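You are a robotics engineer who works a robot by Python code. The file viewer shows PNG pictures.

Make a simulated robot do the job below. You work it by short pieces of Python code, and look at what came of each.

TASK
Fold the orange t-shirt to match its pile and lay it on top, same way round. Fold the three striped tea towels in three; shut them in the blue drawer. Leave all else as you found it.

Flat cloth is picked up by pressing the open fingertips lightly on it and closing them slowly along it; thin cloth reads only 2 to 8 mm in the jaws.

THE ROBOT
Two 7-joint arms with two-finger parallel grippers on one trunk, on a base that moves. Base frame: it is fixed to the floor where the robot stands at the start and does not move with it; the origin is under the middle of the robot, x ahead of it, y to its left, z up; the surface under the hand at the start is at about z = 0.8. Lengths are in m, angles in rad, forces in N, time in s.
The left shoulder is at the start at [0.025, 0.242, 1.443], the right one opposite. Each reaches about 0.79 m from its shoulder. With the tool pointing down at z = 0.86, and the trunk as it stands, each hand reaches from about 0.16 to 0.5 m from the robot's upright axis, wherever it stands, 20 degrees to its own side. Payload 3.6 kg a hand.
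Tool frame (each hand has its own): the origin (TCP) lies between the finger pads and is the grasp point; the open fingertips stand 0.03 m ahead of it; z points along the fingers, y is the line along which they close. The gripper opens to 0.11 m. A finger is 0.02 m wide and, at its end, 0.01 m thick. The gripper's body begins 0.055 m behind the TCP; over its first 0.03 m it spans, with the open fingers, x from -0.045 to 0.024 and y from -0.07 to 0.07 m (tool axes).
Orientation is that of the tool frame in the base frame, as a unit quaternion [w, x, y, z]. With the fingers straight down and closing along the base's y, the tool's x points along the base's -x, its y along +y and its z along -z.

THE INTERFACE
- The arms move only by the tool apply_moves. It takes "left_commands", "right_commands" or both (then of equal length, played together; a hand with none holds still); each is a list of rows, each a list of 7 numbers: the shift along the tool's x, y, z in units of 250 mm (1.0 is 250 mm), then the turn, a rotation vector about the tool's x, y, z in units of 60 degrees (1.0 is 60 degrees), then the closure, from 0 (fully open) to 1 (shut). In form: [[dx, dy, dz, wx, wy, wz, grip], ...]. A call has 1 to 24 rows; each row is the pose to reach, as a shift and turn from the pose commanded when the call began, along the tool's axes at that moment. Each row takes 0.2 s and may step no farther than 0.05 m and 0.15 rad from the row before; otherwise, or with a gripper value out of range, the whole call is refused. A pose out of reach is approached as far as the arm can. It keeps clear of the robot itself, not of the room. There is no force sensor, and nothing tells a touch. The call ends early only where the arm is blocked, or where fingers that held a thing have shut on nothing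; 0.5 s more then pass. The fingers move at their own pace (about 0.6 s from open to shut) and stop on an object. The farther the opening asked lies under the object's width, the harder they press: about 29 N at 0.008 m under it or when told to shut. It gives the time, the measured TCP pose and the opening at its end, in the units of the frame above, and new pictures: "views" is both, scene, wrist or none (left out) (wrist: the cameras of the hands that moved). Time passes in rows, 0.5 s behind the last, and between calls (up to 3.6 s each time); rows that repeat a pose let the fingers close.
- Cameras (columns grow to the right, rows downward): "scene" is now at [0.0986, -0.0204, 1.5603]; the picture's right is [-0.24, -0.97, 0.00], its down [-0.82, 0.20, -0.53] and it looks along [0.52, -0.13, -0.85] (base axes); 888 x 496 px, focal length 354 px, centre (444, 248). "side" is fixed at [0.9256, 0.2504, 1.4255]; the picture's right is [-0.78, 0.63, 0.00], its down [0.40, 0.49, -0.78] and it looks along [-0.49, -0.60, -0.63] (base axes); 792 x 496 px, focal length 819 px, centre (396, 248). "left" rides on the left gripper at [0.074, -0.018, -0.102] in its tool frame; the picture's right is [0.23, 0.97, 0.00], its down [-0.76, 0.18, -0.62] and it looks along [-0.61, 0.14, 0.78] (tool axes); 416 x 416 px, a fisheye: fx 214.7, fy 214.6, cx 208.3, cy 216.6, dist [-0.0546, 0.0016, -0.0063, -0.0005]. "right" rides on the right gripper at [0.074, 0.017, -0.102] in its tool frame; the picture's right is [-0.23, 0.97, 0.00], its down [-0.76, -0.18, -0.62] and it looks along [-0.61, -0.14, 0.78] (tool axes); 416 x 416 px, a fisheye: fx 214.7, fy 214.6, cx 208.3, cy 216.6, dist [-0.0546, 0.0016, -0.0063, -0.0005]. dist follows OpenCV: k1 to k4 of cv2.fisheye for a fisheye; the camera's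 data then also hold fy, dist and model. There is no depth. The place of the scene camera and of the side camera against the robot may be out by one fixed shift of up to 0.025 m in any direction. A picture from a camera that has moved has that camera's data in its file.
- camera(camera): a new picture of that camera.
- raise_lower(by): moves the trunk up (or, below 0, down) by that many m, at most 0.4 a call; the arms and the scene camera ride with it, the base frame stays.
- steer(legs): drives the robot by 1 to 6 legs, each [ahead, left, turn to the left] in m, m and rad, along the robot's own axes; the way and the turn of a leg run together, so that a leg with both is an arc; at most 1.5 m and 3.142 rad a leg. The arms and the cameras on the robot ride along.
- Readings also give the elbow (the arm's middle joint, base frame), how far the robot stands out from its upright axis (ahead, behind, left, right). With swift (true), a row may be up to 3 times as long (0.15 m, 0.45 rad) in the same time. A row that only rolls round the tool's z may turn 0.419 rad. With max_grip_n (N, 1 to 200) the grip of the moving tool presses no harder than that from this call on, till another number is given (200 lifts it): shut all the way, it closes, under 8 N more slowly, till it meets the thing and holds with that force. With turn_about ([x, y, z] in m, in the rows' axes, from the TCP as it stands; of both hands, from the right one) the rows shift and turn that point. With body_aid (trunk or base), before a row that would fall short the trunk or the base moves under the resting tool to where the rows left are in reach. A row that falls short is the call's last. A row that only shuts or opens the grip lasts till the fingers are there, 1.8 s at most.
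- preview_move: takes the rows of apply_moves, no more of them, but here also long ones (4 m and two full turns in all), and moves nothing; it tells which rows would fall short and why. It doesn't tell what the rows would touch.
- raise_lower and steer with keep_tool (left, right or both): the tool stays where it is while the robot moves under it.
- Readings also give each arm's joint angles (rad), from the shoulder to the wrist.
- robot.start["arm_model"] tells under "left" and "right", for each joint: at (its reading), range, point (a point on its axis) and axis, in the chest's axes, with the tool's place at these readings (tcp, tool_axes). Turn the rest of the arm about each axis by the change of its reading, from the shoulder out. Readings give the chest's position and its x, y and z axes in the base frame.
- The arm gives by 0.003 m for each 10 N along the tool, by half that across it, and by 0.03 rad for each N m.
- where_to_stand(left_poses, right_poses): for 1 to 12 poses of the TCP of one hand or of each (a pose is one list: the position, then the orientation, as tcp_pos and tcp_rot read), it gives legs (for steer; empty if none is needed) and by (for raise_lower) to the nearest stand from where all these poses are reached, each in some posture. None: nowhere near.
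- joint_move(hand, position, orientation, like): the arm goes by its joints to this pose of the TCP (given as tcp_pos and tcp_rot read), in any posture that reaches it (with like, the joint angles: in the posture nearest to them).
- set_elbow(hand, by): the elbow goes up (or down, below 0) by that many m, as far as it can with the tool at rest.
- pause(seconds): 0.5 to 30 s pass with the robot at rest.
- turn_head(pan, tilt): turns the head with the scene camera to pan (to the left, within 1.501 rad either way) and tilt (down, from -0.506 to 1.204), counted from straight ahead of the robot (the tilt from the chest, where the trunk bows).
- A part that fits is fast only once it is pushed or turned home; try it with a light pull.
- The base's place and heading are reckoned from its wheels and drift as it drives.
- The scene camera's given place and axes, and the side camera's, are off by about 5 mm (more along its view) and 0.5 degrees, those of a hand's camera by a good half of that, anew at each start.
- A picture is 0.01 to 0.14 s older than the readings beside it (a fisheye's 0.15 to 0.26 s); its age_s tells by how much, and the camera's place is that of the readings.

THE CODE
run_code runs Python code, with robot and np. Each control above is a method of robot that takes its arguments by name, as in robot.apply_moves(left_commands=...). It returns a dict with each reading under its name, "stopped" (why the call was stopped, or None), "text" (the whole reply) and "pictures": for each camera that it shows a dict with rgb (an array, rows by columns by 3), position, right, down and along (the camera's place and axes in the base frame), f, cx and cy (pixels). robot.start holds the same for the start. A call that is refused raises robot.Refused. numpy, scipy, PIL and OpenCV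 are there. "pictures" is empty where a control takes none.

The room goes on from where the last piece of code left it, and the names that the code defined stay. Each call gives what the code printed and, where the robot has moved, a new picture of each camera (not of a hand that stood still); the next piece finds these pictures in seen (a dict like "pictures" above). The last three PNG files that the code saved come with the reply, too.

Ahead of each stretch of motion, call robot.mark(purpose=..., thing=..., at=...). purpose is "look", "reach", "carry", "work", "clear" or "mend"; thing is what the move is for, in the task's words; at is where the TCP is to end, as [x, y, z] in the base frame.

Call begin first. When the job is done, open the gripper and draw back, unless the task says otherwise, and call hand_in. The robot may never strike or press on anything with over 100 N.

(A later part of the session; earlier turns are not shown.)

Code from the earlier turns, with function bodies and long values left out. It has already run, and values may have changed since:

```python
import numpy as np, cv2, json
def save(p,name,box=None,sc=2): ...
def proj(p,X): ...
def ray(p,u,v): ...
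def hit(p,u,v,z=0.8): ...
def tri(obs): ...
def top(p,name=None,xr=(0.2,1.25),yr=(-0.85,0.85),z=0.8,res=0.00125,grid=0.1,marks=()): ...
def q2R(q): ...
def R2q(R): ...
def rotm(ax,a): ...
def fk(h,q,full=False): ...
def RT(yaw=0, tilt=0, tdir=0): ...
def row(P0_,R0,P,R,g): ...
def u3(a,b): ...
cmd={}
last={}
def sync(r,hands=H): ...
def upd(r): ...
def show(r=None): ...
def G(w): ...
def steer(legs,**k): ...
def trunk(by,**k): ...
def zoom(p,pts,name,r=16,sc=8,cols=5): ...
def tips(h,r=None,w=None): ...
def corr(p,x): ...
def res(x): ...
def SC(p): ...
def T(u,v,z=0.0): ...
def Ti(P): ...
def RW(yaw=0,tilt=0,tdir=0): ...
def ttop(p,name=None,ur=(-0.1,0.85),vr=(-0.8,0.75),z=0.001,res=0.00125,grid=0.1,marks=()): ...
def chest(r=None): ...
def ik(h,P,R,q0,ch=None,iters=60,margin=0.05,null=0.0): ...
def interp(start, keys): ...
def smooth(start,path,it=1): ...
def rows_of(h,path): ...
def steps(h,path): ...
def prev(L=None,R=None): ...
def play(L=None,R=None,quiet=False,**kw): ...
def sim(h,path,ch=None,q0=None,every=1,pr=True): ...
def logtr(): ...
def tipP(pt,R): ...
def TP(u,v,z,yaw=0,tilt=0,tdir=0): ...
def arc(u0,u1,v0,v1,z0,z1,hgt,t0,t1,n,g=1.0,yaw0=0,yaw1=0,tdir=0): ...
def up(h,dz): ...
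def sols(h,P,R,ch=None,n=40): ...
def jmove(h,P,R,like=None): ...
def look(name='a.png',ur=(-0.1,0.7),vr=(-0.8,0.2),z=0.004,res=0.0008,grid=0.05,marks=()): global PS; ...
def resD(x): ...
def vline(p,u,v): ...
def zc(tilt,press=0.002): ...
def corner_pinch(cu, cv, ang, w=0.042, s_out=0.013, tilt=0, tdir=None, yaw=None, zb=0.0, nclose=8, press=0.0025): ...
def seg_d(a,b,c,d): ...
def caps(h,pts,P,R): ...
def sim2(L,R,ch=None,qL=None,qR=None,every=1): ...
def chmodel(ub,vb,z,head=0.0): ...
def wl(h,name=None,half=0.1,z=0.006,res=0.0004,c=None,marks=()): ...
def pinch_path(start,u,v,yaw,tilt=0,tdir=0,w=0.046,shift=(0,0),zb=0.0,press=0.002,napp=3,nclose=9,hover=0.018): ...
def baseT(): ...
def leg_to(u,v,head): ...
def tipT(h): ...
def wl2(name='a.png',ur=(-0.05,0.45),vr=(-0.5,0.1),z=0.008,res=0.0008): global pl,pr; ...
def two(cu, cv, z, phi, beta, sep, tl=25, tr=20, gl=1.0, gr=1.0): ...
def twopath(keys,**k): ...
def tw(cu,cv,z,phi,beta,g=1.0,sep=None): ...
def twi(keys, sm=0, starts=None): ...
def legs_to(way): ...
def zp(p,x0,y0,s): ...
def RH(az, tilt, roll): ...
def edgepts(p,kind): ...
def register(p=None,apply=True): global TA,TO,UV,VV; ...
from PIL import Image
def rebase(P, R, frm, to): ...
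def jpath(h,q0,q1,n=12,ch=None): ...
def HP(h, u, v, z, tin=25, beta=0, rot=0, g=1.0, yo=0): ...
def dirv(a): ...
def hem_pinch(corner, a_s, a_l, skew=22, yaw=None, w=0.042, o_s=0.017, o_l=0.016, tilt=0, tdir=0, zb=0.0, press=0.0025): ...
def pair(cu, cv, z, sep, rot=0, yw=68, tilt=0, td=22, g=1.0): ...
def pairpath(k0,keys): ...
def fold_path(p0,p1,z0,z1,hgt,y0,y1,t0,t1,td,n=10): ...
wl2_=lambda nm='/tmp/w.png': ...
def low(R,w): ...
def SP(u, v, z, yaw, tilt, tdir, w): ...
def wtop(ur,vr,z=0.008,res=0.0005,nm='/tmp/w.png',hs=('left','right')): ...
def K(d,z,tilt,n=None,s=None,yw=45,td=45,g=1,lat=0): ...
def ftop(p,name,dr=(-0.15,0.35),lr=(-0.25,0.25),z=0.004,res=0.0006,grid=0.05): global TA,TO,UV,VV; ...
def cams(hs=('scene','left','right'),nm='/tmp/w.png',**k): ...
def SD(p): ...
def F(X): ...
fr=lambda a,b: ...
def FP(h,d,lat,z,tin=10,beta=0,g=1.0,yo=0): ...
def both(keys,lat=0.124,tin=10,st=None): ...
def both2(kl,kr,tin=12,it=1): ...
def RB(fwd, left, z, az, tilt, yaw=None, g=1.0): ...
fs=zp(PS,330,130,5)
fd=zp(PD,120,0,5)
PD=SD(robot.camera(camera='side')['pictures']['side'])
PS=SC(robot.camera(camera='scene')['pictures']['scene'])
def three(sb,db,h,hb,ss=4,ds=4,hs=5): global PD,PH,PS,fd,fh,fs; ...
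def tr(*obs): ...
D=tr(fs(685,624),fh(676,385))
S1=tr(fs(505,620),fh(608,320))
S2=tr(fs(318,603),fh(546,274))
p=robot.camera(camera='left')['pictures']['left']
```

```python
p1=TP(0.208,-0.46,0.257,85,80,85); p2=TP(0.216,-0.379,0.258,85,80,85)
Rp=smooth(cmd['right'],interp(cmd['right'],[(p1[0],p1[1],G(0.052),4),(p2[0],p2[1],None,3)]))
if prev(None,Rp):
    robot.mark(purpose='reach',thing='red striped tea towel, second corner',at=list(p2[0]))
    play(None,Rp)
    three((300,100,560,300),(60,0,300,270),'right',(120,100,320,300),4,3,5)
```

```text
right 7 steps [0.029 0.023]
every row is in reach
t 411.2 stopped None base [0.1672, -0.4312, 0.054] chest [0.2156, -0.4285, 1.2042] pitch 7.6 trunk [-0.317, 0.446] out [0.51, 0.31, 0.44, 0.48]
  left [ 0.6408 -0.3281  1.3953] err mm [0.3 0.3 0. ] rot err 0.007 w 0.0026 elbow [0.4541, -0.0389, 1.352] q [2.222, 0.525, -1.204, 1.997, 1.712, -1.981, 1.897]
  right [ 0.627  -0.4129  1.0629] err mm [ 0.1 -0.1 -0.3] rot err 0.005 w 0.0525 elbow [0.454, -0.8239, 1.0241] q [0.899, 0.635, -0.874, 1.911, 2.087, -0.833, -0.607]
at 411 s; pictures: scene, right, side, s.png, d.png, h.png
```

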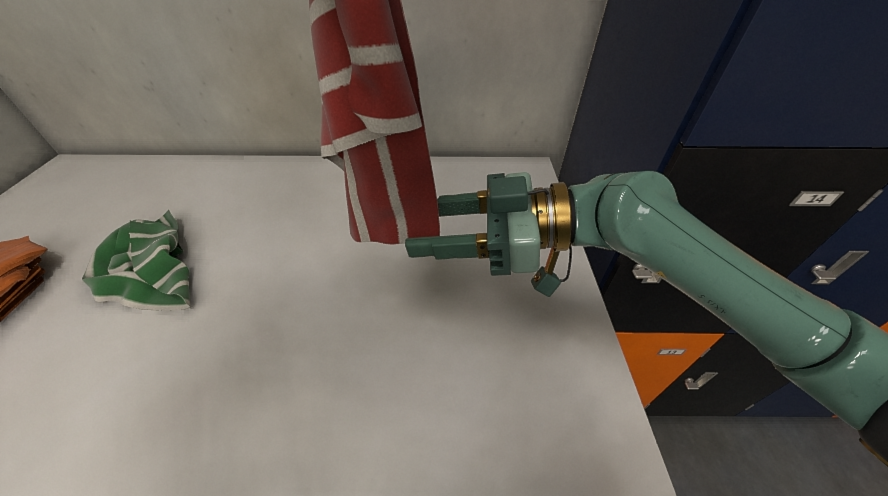

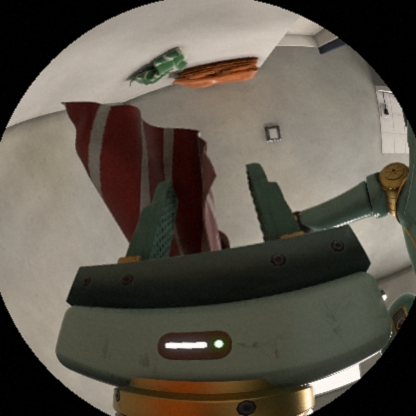

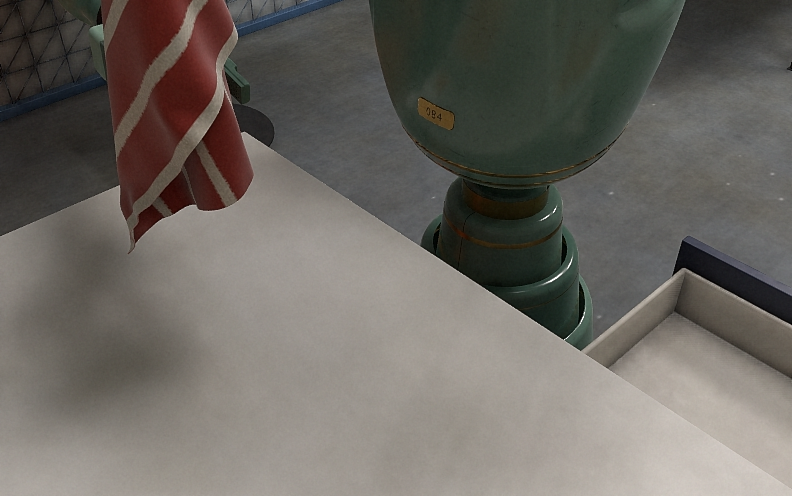

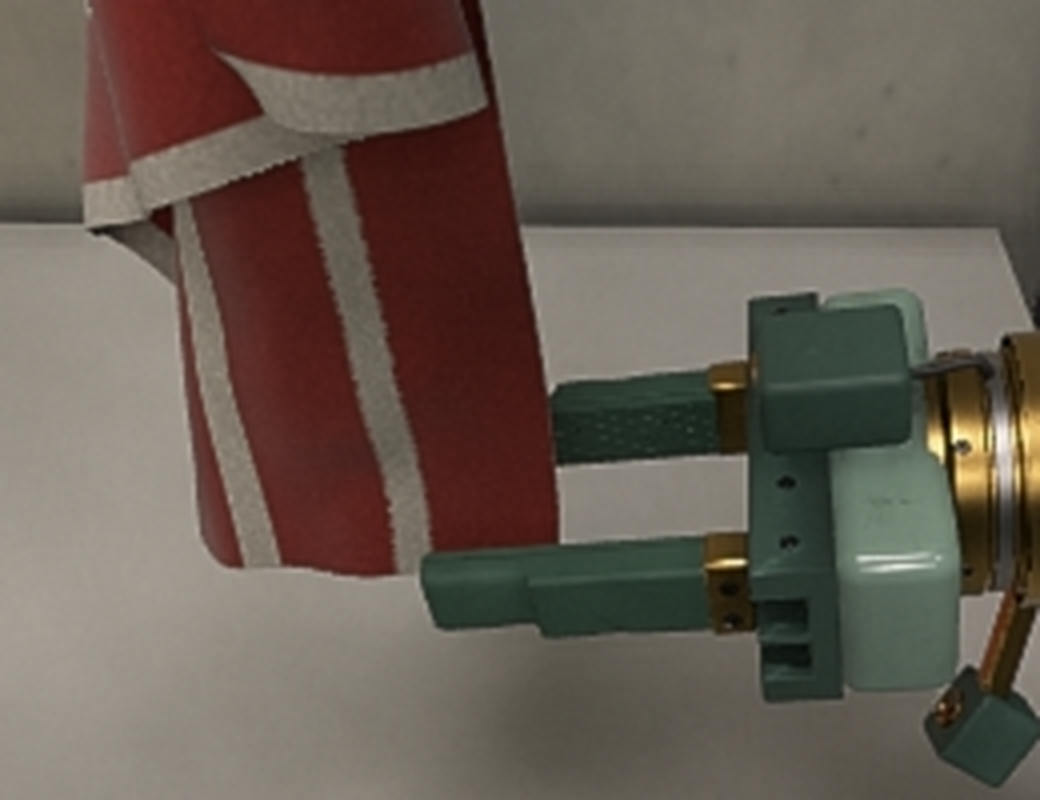

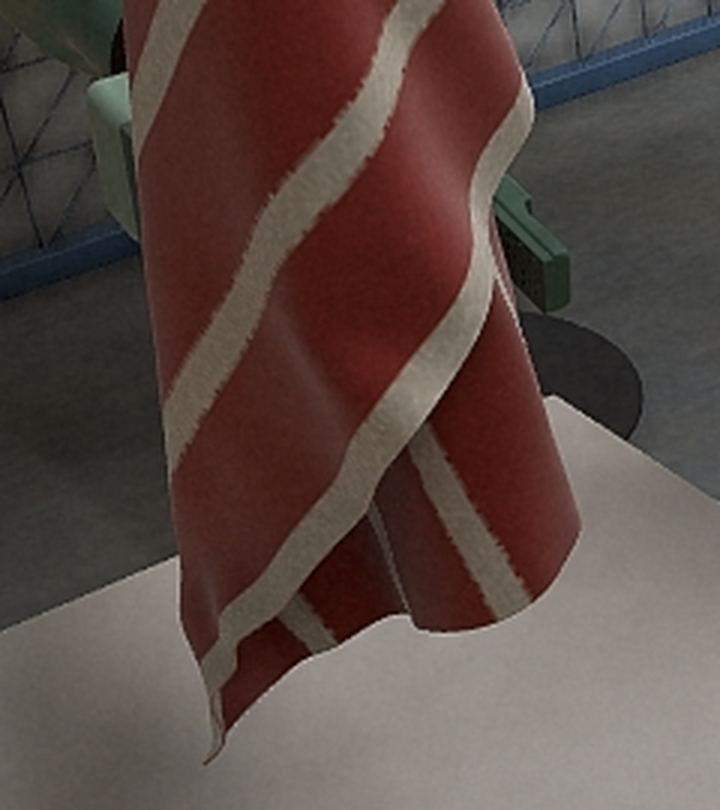

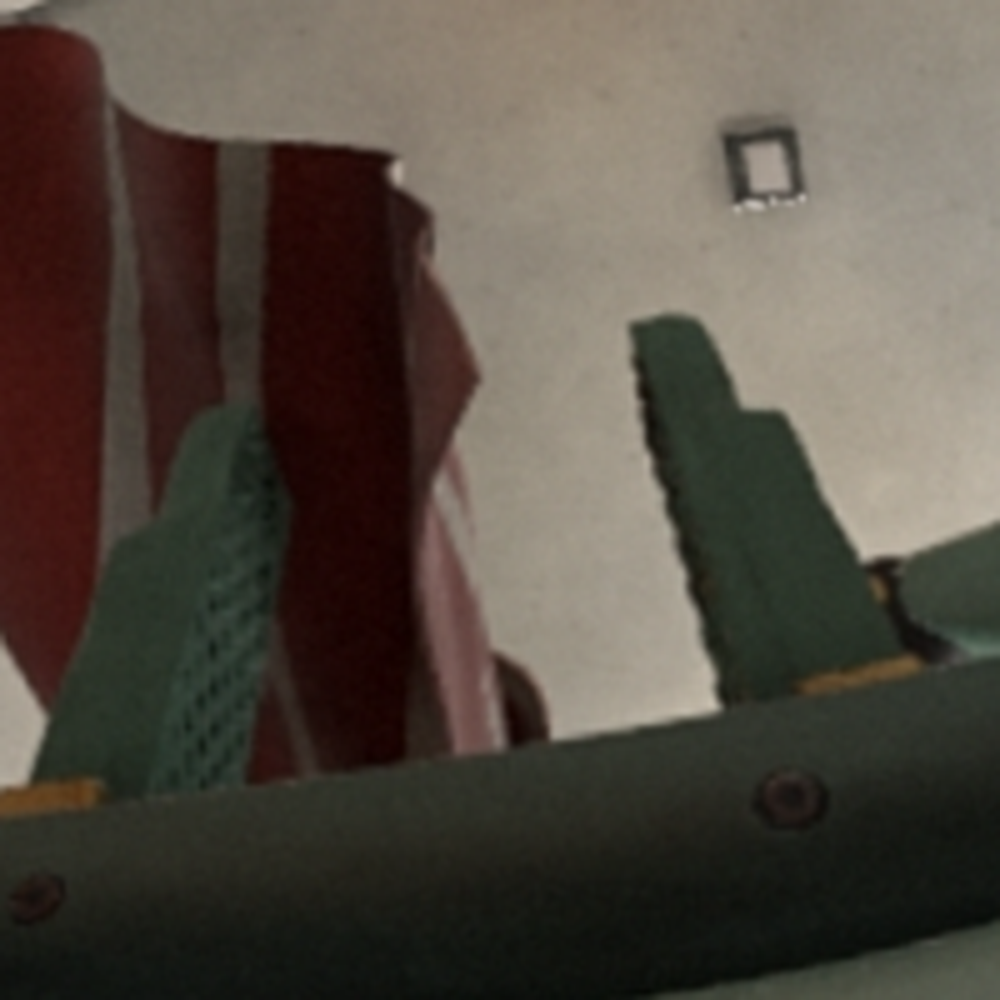

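```python
Le=HP('left',0.41,-0.16,0.36,45,30); Re=HP('right',0.41,-0.49,0.36,35,30)
gl=cmd['left'][2]
Rp=interp(cmd['right'],[(None,None,1.0,1)])
robot.mark(purpose='reach',thing='red striped tea towel, second corner',at=list(cmd['right'][0]))
play(None,Rp)
Lp=smooth(cmd['left'],interp(cmd['left'],[(Le[0],Le[1],1.0,18)]))
Rp=smooth(cmd['right'],interp(cmd['right'],[(Re[0],Re[1],1.0,18)]))
prev(Lp,Rp)
print([round(float(np.linalg.norm((a[0]+0.02*a[1][:,2])-(b[0]+0.02*b[1][:,2]))),3) for a,b in zip(Lp,Rp)])
```

```text
t 412.5 stopped None base [0.1672, -0.4312, 0.054] chest [0.2156, -0.4282, 1.2042] pitch 7.6 trunk [-0.317, 0.446] out [0.51, 0.31, 0.44, 0.48]
  left [ 0.6408 -0.3277  1.3953] err mm [0.3 0.7 0. ] rot err 0.008 w 0.0026 elbow [0.4541, -0.0389, 1.352] q [2.222, 0.525, -1.204, 1.995, 1.712, -1.981, 1.897]
  right [ 0.6267 -0.4127  1.0633] err mm [-0.2  0.1  0.1] rot err 0.005 w 0.002 elbow [0.454, -0.824, 1.0251] q [0.899, 0.635, -0.874, 1.913, 2.087, -0.833, -0.604]
left 18 steps [0.018 0.079]
right 18 steps [0.013 0.051]
every row is in reach
[0.322, 0.308, 0.296, 0.286, 0.277, 0.269, 0.264, 0.26, 0.259, 0.261, 0.264, 0.27, 0.278, 0.287, 0.299, 0.312, 0.327, 0.343]
at 412 s; pictures: scene, right, side
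```

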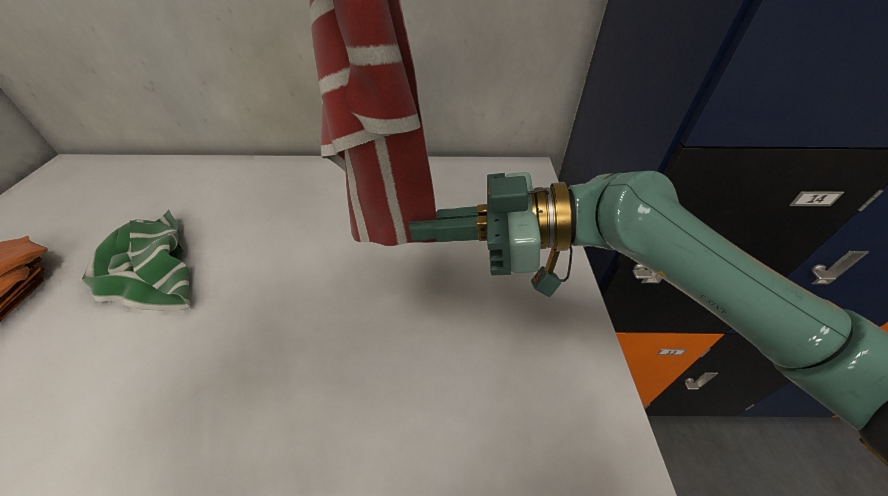

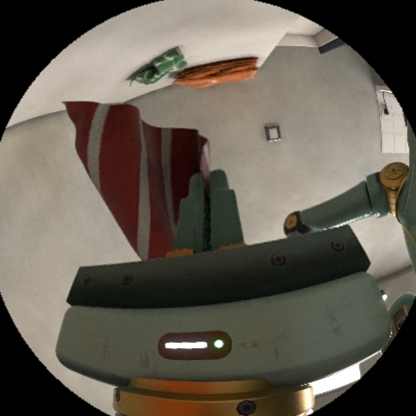

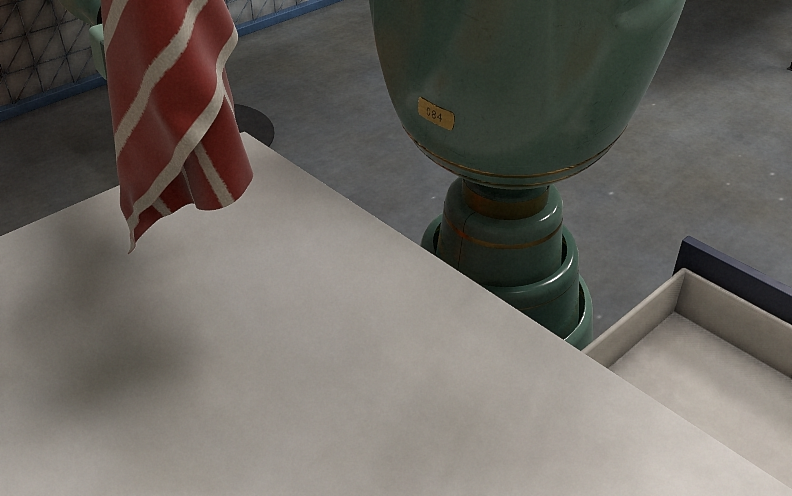

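```python
robot.mark(purpose='work',thing='red striped tea towel, spread by two corners',at=list(Re[0]))
play(Lp,Rp)
```

```text
t 417.2 stopped None base [0.1672, -0.4312, 0.054] chest [0.2157, -0.4281, 1.2042] pitch 7.6 trunk [-0.317, 0.446] out [0.68, 0.31, 0.5, 0.45]
  left [ 0.7967 -0.1326  1.1785] err mm [ 0.9 -0.5  0.1] rot err 0.004 w 0.0026 elbow [0.458, 0.018, 1.1749] q [1.513, 0.719, -0.824, 1.117, 2.295, -1.667, -0.942]
  right [ 0.8175 -0.5003  1.1814] err mm [ 0.5 -0.4  0.1] rot err 0.003 w 0.002 elbow [0.541, -0.7802, 1.1961] q [1.63, 0.503, -1.044, 1.3, 1.958, -1.491, -0.567]
at 417 s; pictures: scene, right, left, side
```

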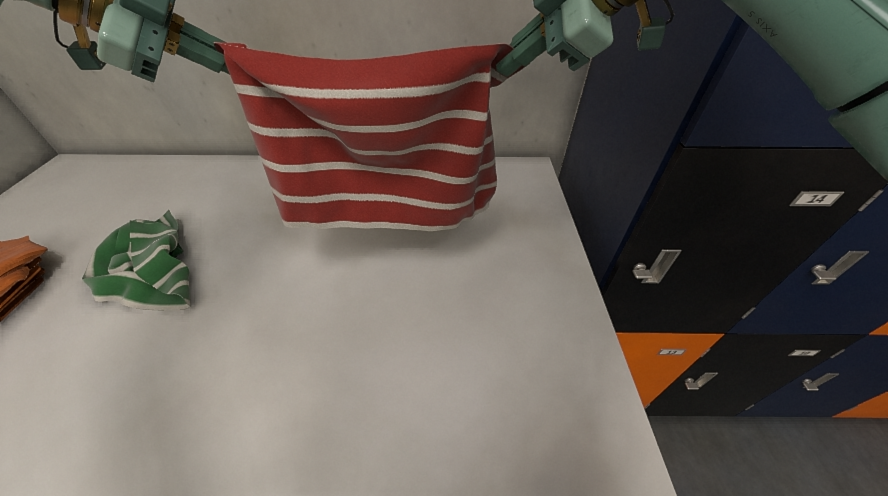

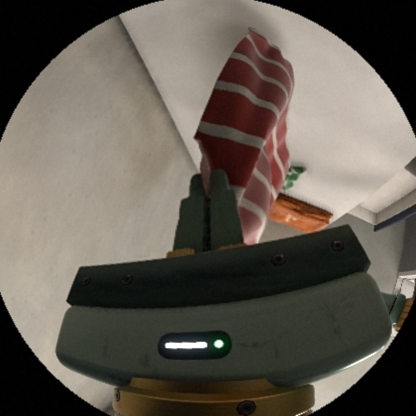

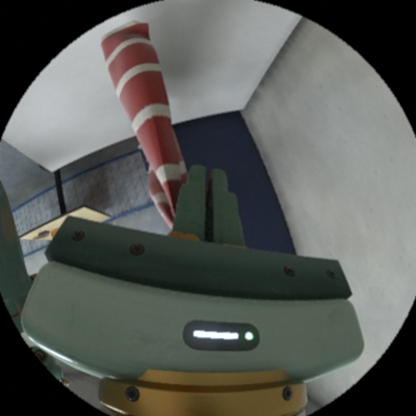

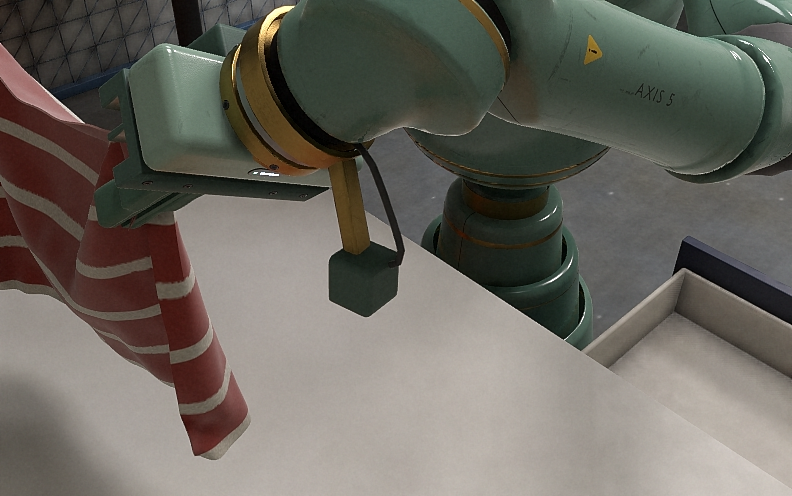

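```python
three((180,0,560,260),(0,0,300,496),'left',(60,0,280,260),3,2,4)
```

```text
at 420 s; pictures: s.png, d.png, h.png
```

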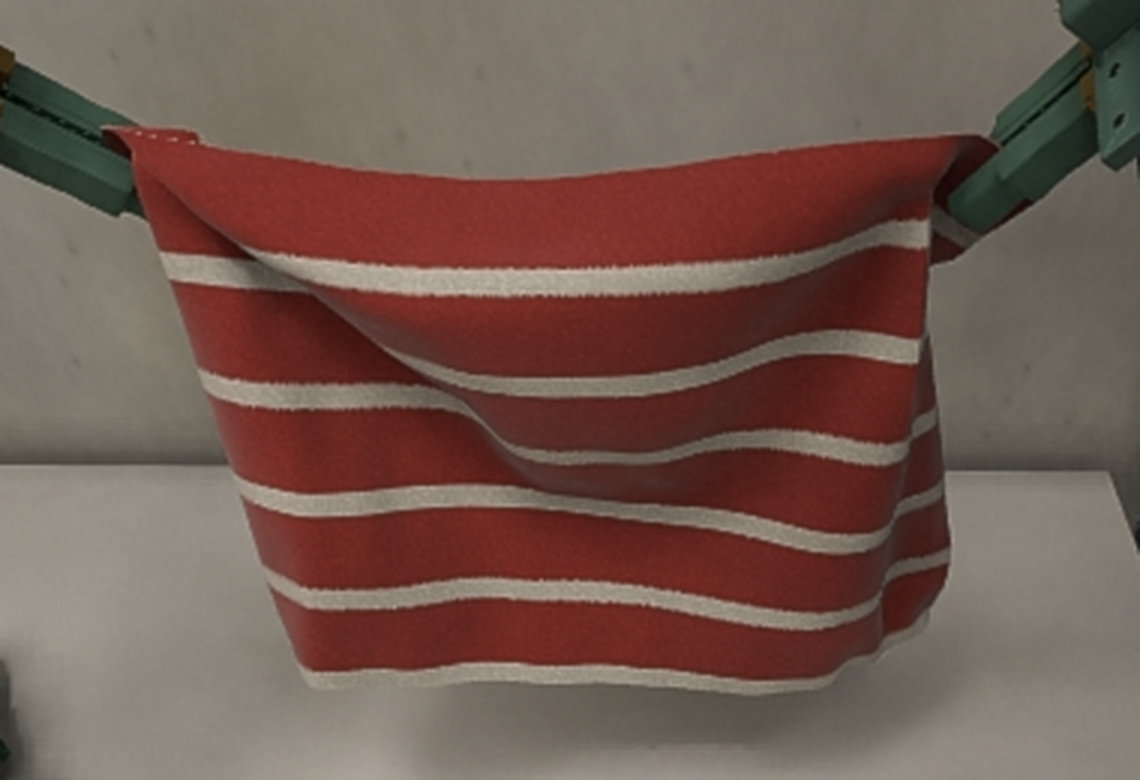

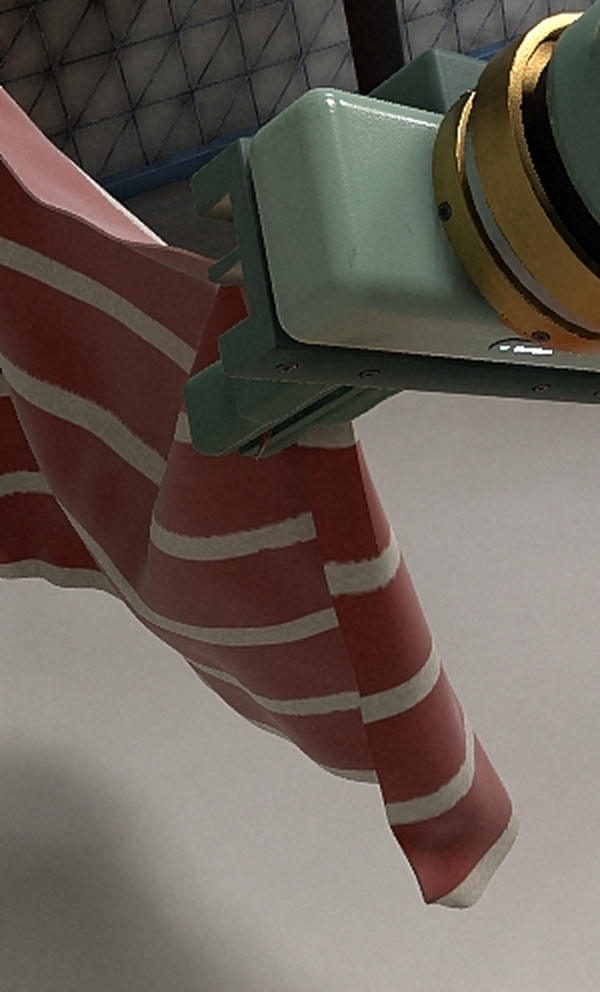

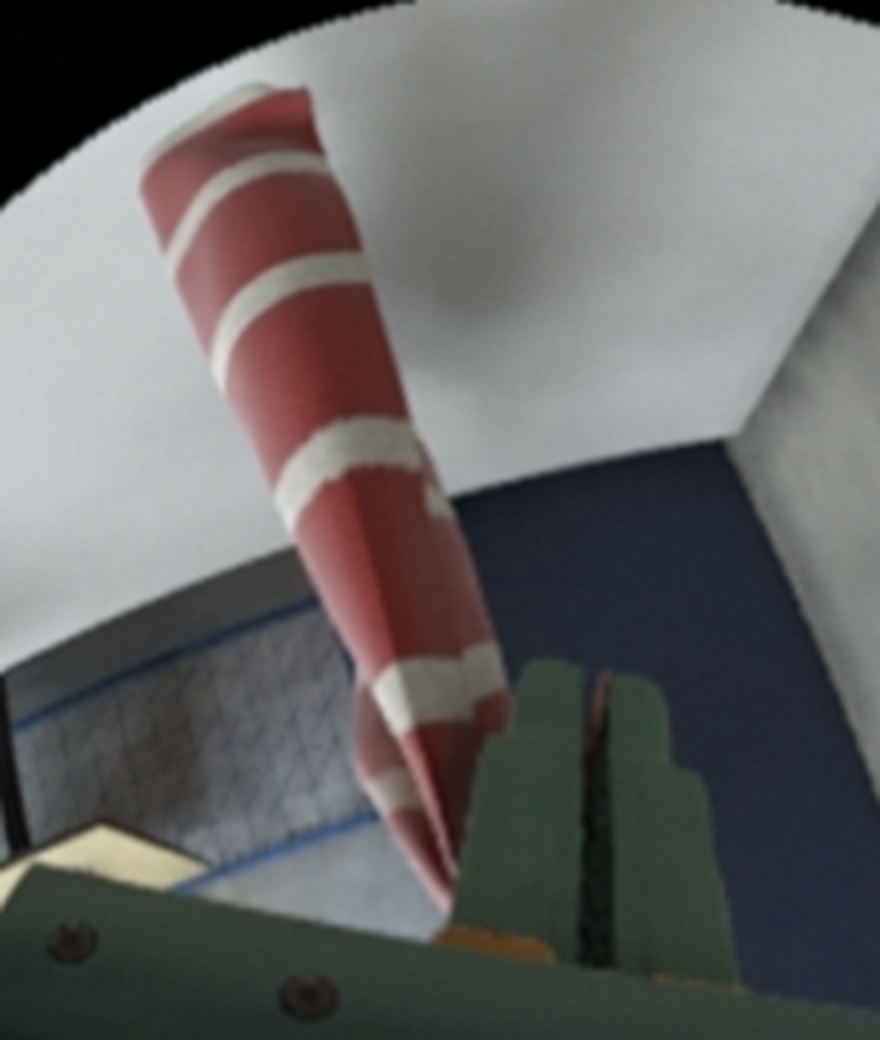

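```python
Le=HP('left',0.42,-0.13,0.345,45,30); Re=HP('right',0.42,-0.50,0.345,35,30)
Lp=interp(cmd['left'],[(Le[0],Le[1],1.0,4)]); Rp=interp(cmd['right'],[(Re[0],Re[1],1.0,4)])
if prev(Lp,Rp):
    play(Lp,Rp)
    three((160,0,580,280),(0,0,400,496),'left',(60,0,280,260),3,2,4)
```

```text
left 4 steps [0.009 0.   ]
right 4 steps [0.005 0.   ]
every row is in reach
t 421.4 stopped None base [0.1672, -0.4312, 0.054] chest [0.2158, -0.4281, 1.2042] pitch 7.6 trunk [-0.317, 0.446] out [0.69, 0.31, 0.5, 0.45]
  left [ 0.8053 -0.1033  1.1633] err mm [ 1.4 -1.7 -0.1] rot err 0.004 w 0.0026 elbow [0.4601, 0.0151, 1.174] q [1.51, 0.707, -0.803, 0.986, 2.318, -1.721, -1.042]
  right [ 0.8275 -0.5086  1.1653] err mm [-0.1  0.7 -1. ] rot err 0.003 w 0.002 elbow [0.541, -0.78, 1.187] q [1.599, 0.501, -1.035, 1.264, 1.948, -1.471, -0.627]
at 421 s; pictures: scene, right, left, side, s.png, d.png, h.png
```

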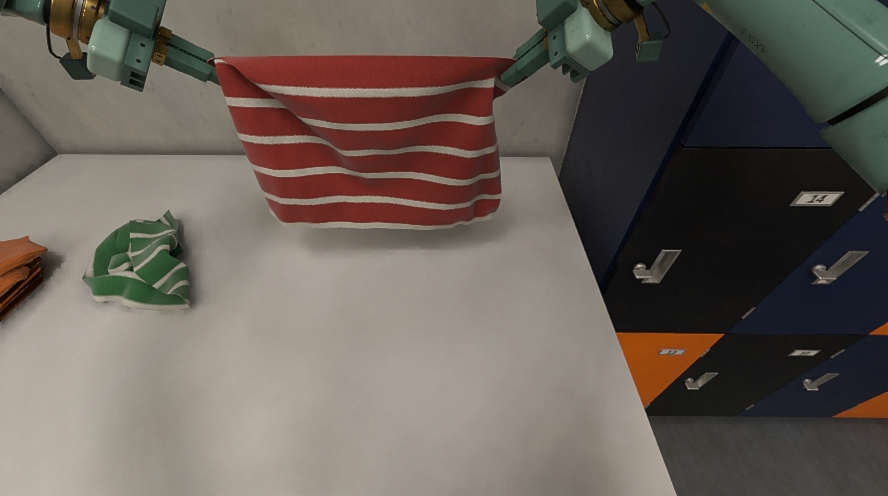

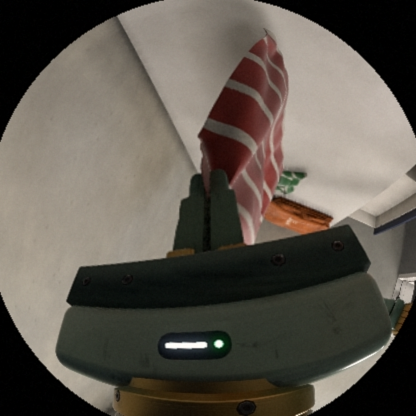

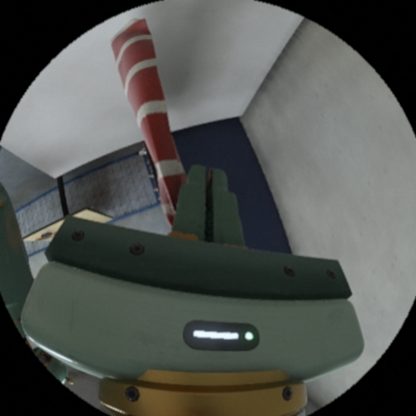

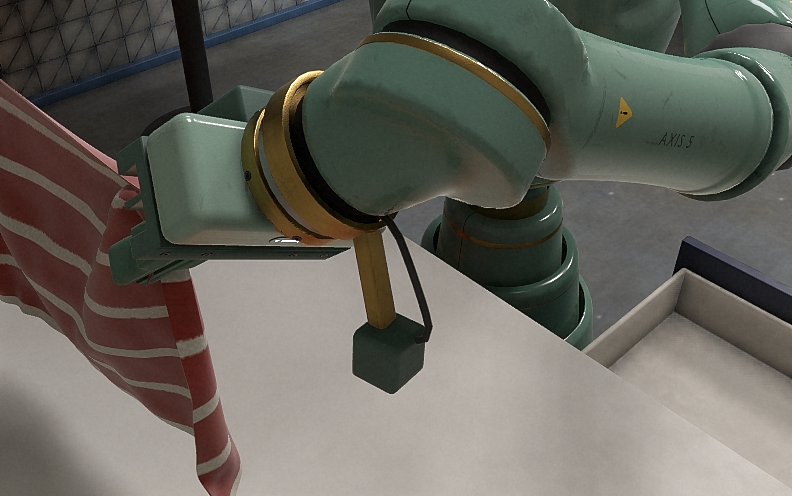

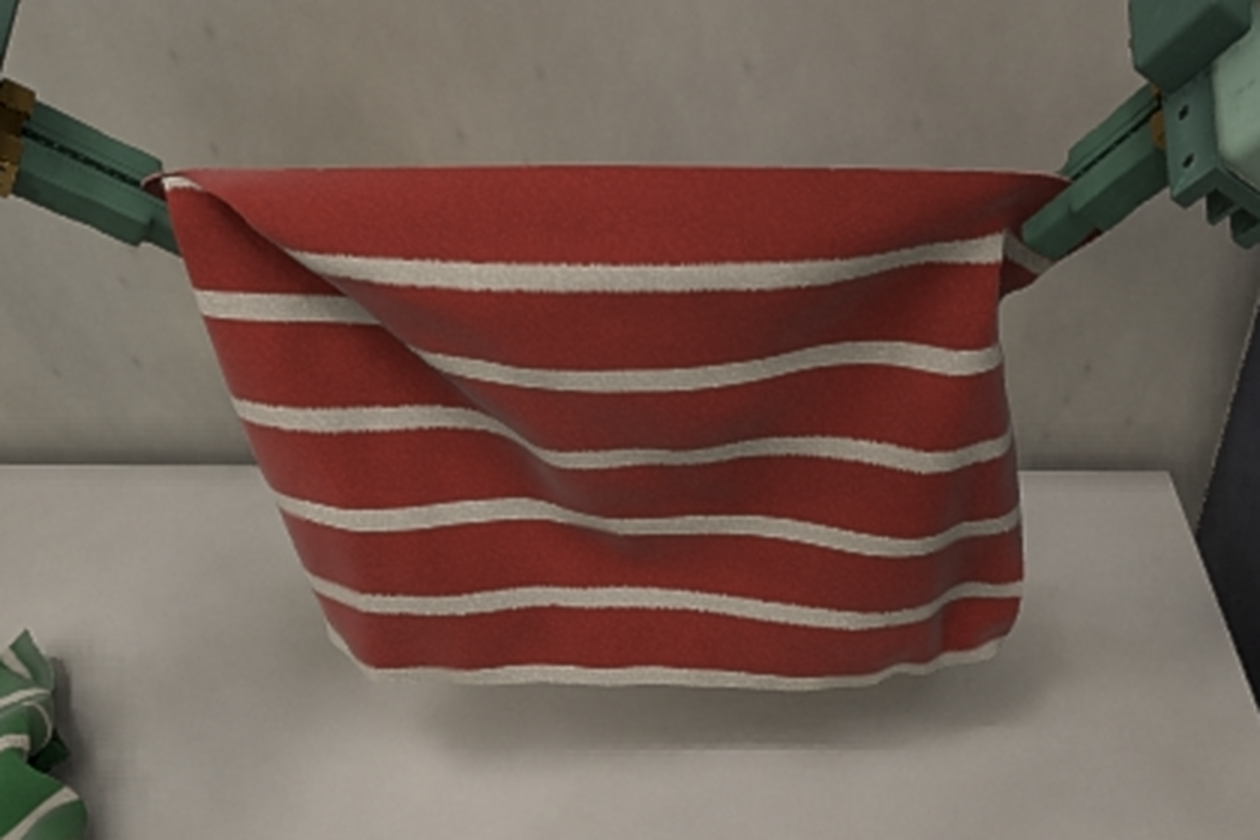

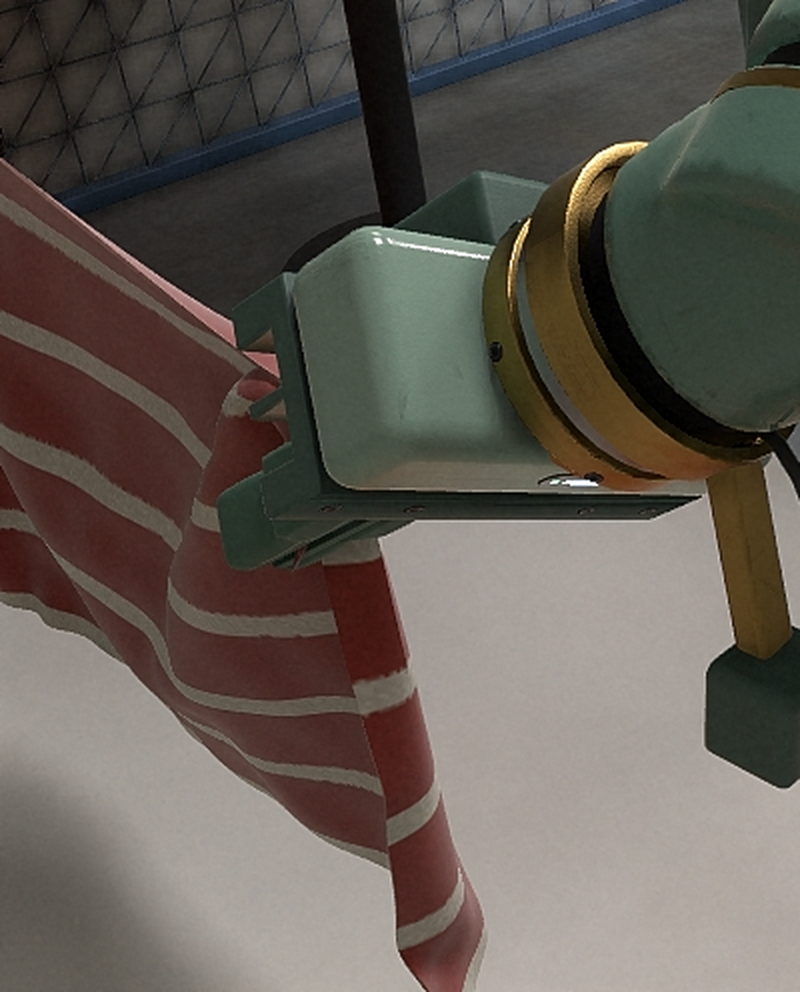

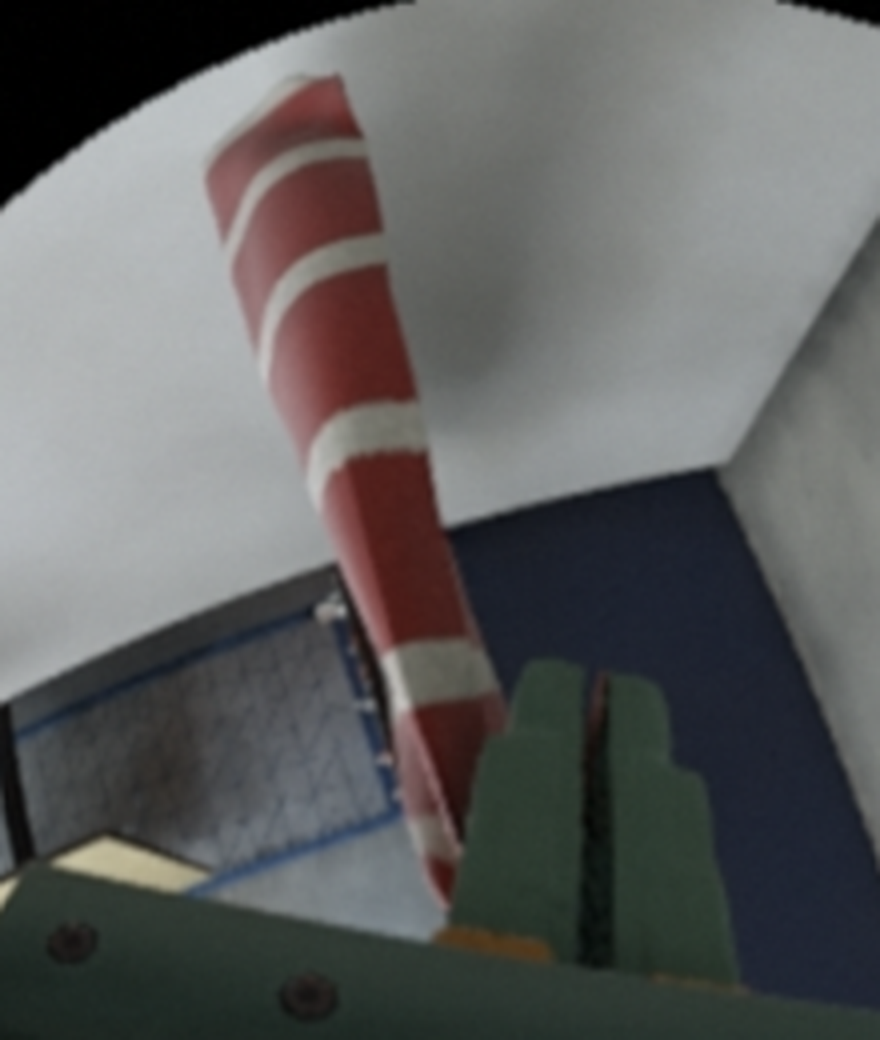

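```python
from PIL import ImageDraw
def over(p,box,sc,name,hs=('left',)):
    im=Image.fromarray(p['rgb']).crop(box); im=im.resize((im.width*sc,im.height*sc),Image.LANCZOS); d=ImageDraw.Draw(im)
    for h in hs:
        P=np.array(last[h+'_tcp_pos']); R=q2R(last[h+'_tcp_rot']); w=last[h+'_grip_width']/2
        for s,col in ((1,'cyan'),(-1,'yellow')):
            pts=[P+R@np.array(x) for x in [(-.01,s*w,-.03),(-.01,s*w,.03),(-.01,s*(w+.01),.03),(.01,s*(w+.01),.03),(.01,s*w,.03),(.01,s*w,-.03)]]
            q=[np.array(proj(p,x)).ravel()[:2] for x in pts]; q=[((a-box[0]+.5)*sc,(b-box[1]+.5)*sc) for a,b in q]
            d.line(q,fill=col,width=1)
    im.save(name)
three((160,0,580,280),(0,0,400,496),'right',(60,0,280,260),3,2,4)
over(PS,(170,20,330,180),6,'/tmp/s.png'); over(PD,(40,130,240,380),4,'/tmp/d.png'); over(PH,(170,10,320,260),4,'/tmp/h.png')
```

```text
at 423 s; pictures: s.png, d.png, h.png
```

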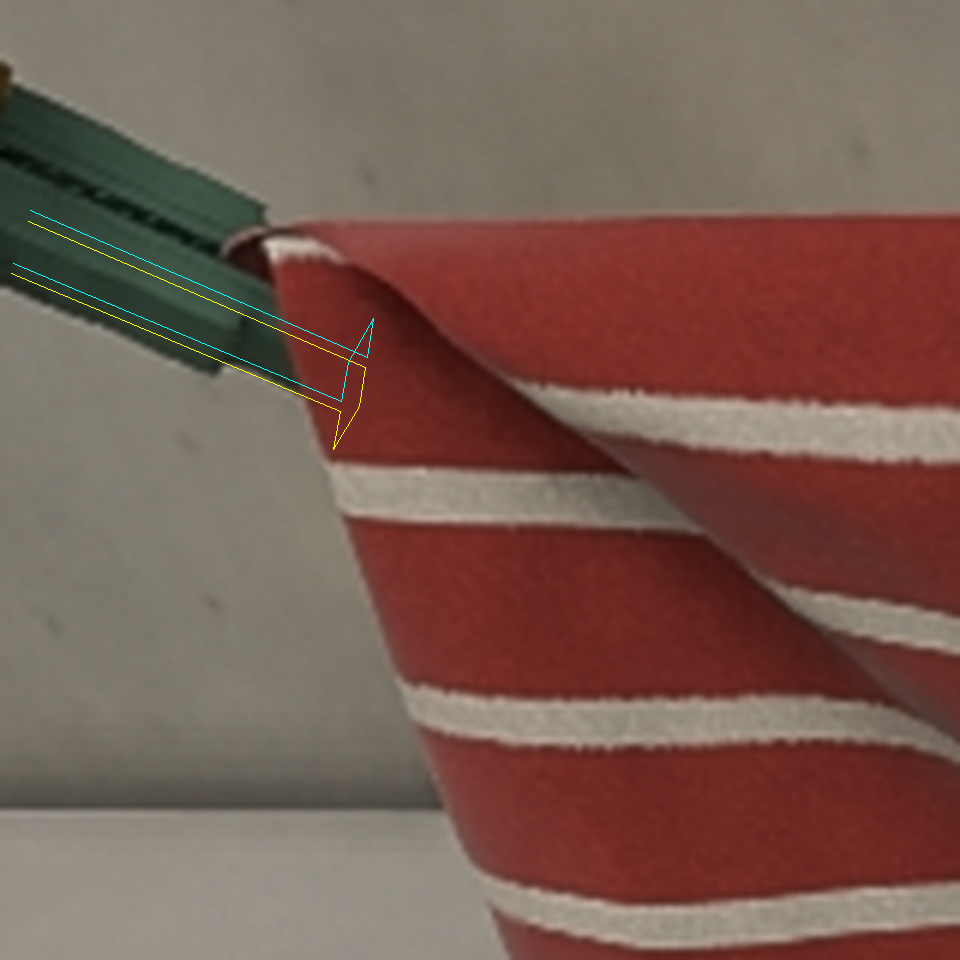

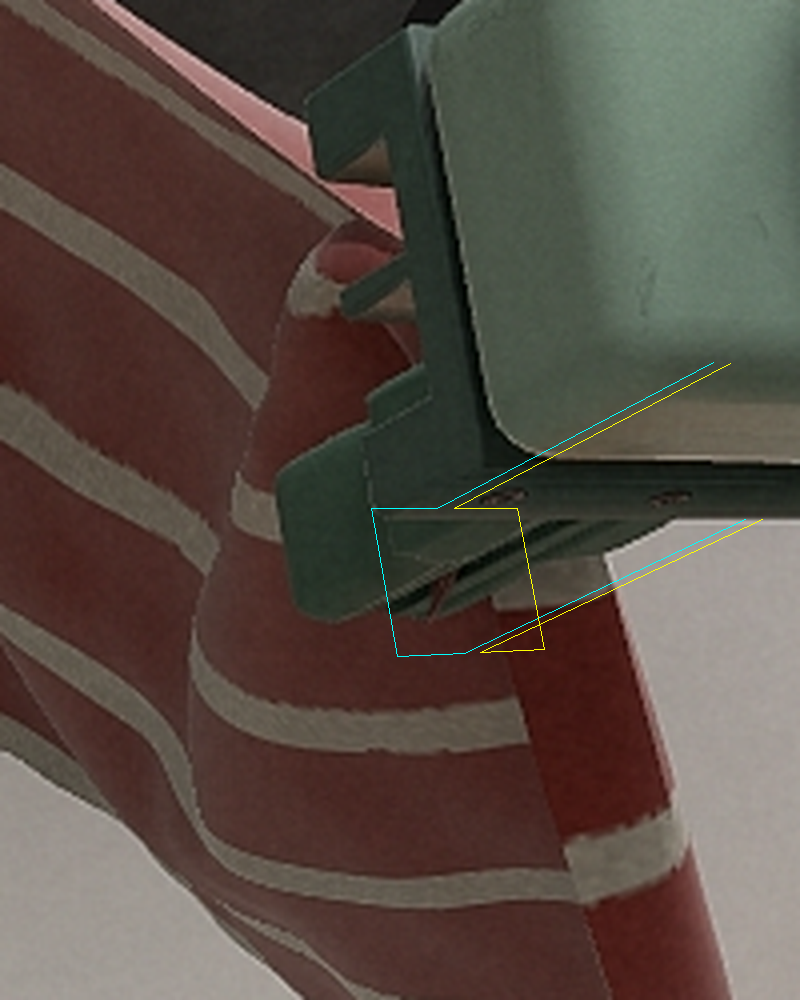

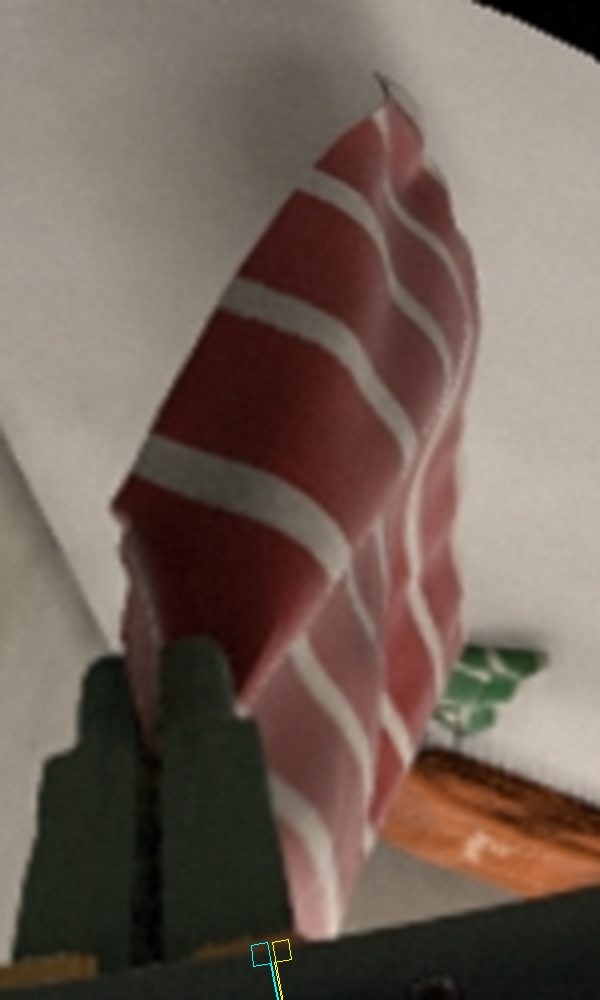

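```python
for (u,z,tl,bl,rl,tr_,br) in [(0.36,0.33,5,5,30,15,10),(0.34,0.33,0,0,35,10,5),(0.36,0.33,-10,10,30,10,10)]:
    Le=HP('left',u,-0.125,z,tl,bl,rl); Re=HP('right',u,-0.50,z,tr_,br)
    Lp=interp(cmd['left'],[(Le[0],Le[1],1.0,9)]); Rp=interp(cmd['right'],[(Re[0],Re[1],1.0,9)])
    prev(Lp,Rp); sim2(Lp,Rp,every=8)
```

```text
left 9 steps [0.006 0.119]
right 9 steps [0.006 0.055]
every row is in reach
0 L [ 1.5  0.7 -0.8  1.1  2.3 -1.7 -0.9] e0.000 [0.07 0.04 0.38] R [ 1.6  0.5 -1.1  1.3  2.  -1.5 -0.6] e0.000 [ 0.11 -0.77  0.39] gap 0.352
8 L [ 1.9  0.6 -1.4  1.2  2.4 -2.2  0.3] e0.000 [0.09 0.   0.46] R [ 1.8  0.4 -1.3  1.2  2.2 -2.  -0.1] e0.000 [ 0.12 -0.73  0.44] gap 0.307
left 9 steps [0.008 0.135]
right 9 steps [0.008 0.068]
every row is in reach
0 L [ 1.5  0.7 -0.9  1.1  2.3 -1.7 -0.9] e0.000 [0.07 0.04 0.38] R [ 1.6  0.5 -1.1  1.3  2.  -1.5 -0.5] e0.000 [ 0.11 -0.77  0.4 ] gap 0.352
8 L [ 2.   0.6 -1.5  1.1  2.5 -2.3  0.4] e0.000 [ 0.09 -0.01  0.47] R [ 1.9  0.4 -1.3  1.2  2.4 -2.1 -0. ] e0.000 [ 0.12 -0.72  0.45] gap 0.290
left 9 steps [0.006 0.142]
right 9 steps [0.006 0.062]
every row is in reach
0 L [ 1.5  0.7 -0.9  1.1  2.2 -1.7 -0.9] e0.000 [0.07 0.04 0.38] R [ 1.6  0.5 -1.1  1.3  2.  -1.5 -0.6] e0.000 [ 0.11 -0.77  0.4 ] gap 0.352
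8 L [ 2.   0.5 -1.7  1.1  2.4 -2.3  0.4] e0.000 [ 0.1  -0.04  0.49] R [ 1.8  0.3 -1.3  1.2  2.2 -2.  -0.1] e0.000 [ 0.12 -0.72  0.45] gap 0.261
at 423 s; pictures: scene, side
```

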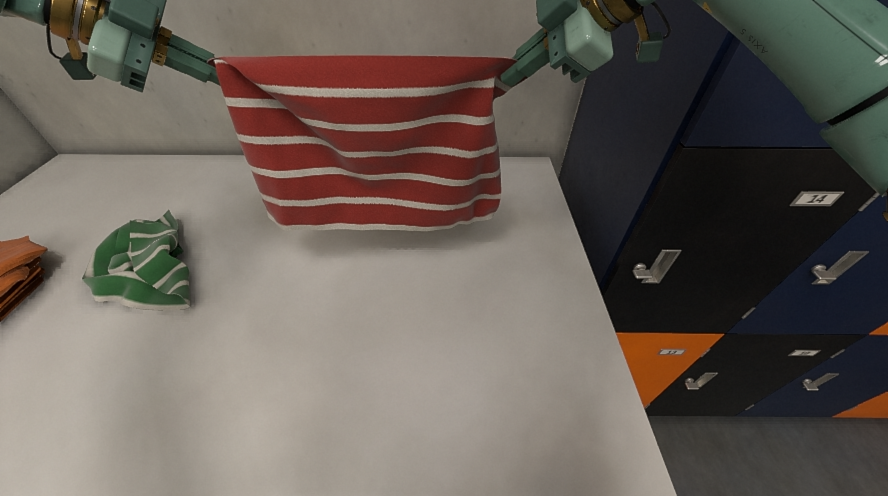

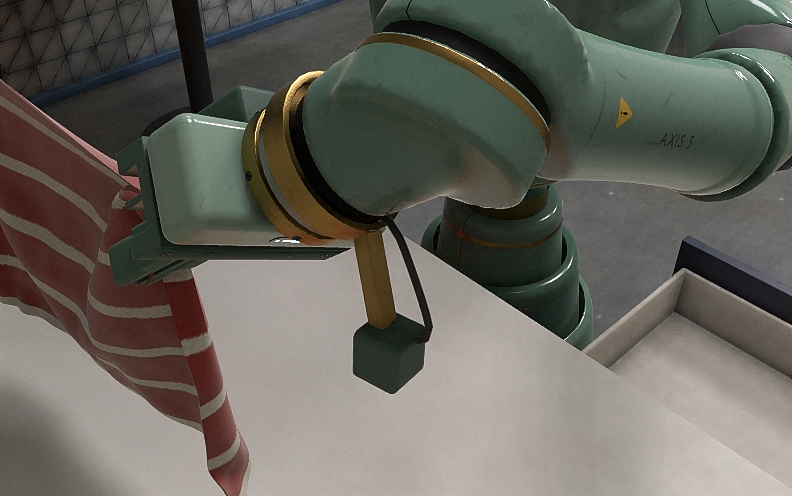

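```python
Le=HP('left',0.37,-0.125,0.33,0,8,25); Re=HP('right',0.37,-0.50,0.33,12,10)
Lp=smooth(cmd['left'],interp(cmd['left'],[(Le[0],Le[1],1.0,10)])); Rp=smooth(cmd['right'],interp(cmd['right'],[(Re[0],Re[1],1.0,10)]))
if prev(Lp,Rp):
    robot.mark(purpose='work',thing='red striped tea towel, lay out flat',at=list(Re[0]))
    play(Lp,Rp)
    three((160,0,580,300),(0,0,400,496),'left',(60,0,280,260),3,2,4)
```

```text
left 10 steps [0.005 0.108]
right 10 steps [0.004 0.053]
every row is in reach
t 425.7 stopped None base [0.1672, -0.4312, 0.054] chest [0.2157, -0.428, 1.2042] pitch 7.6 trunk [-0.317, 0.446] out [0.67, 0.31, 0.45, 0.39]
  left [ 0.7633 -0.1226  1.1604] err mm [ 1.3 -0.4  0.7] rot err 0.004 w 0.0026 elbow [0.485, -0.0289, 1.262] q [1.906, 0.562, -1.428, 1.105, 2.306, -2.258, 0.215]
  right [ 0.7848 -0.5009  1.159 ] err mm [0.6 0.1 0.1] rot err 0.007 w 0.002 elbow [0.5518, -0.7281, 1.252] q [1.845, 0.34, -1.326, 1.121, 2.239, -1.984, -0.141]
at 426 s; pictures: scene, right, left, side, s.png, d.png, h.png
```

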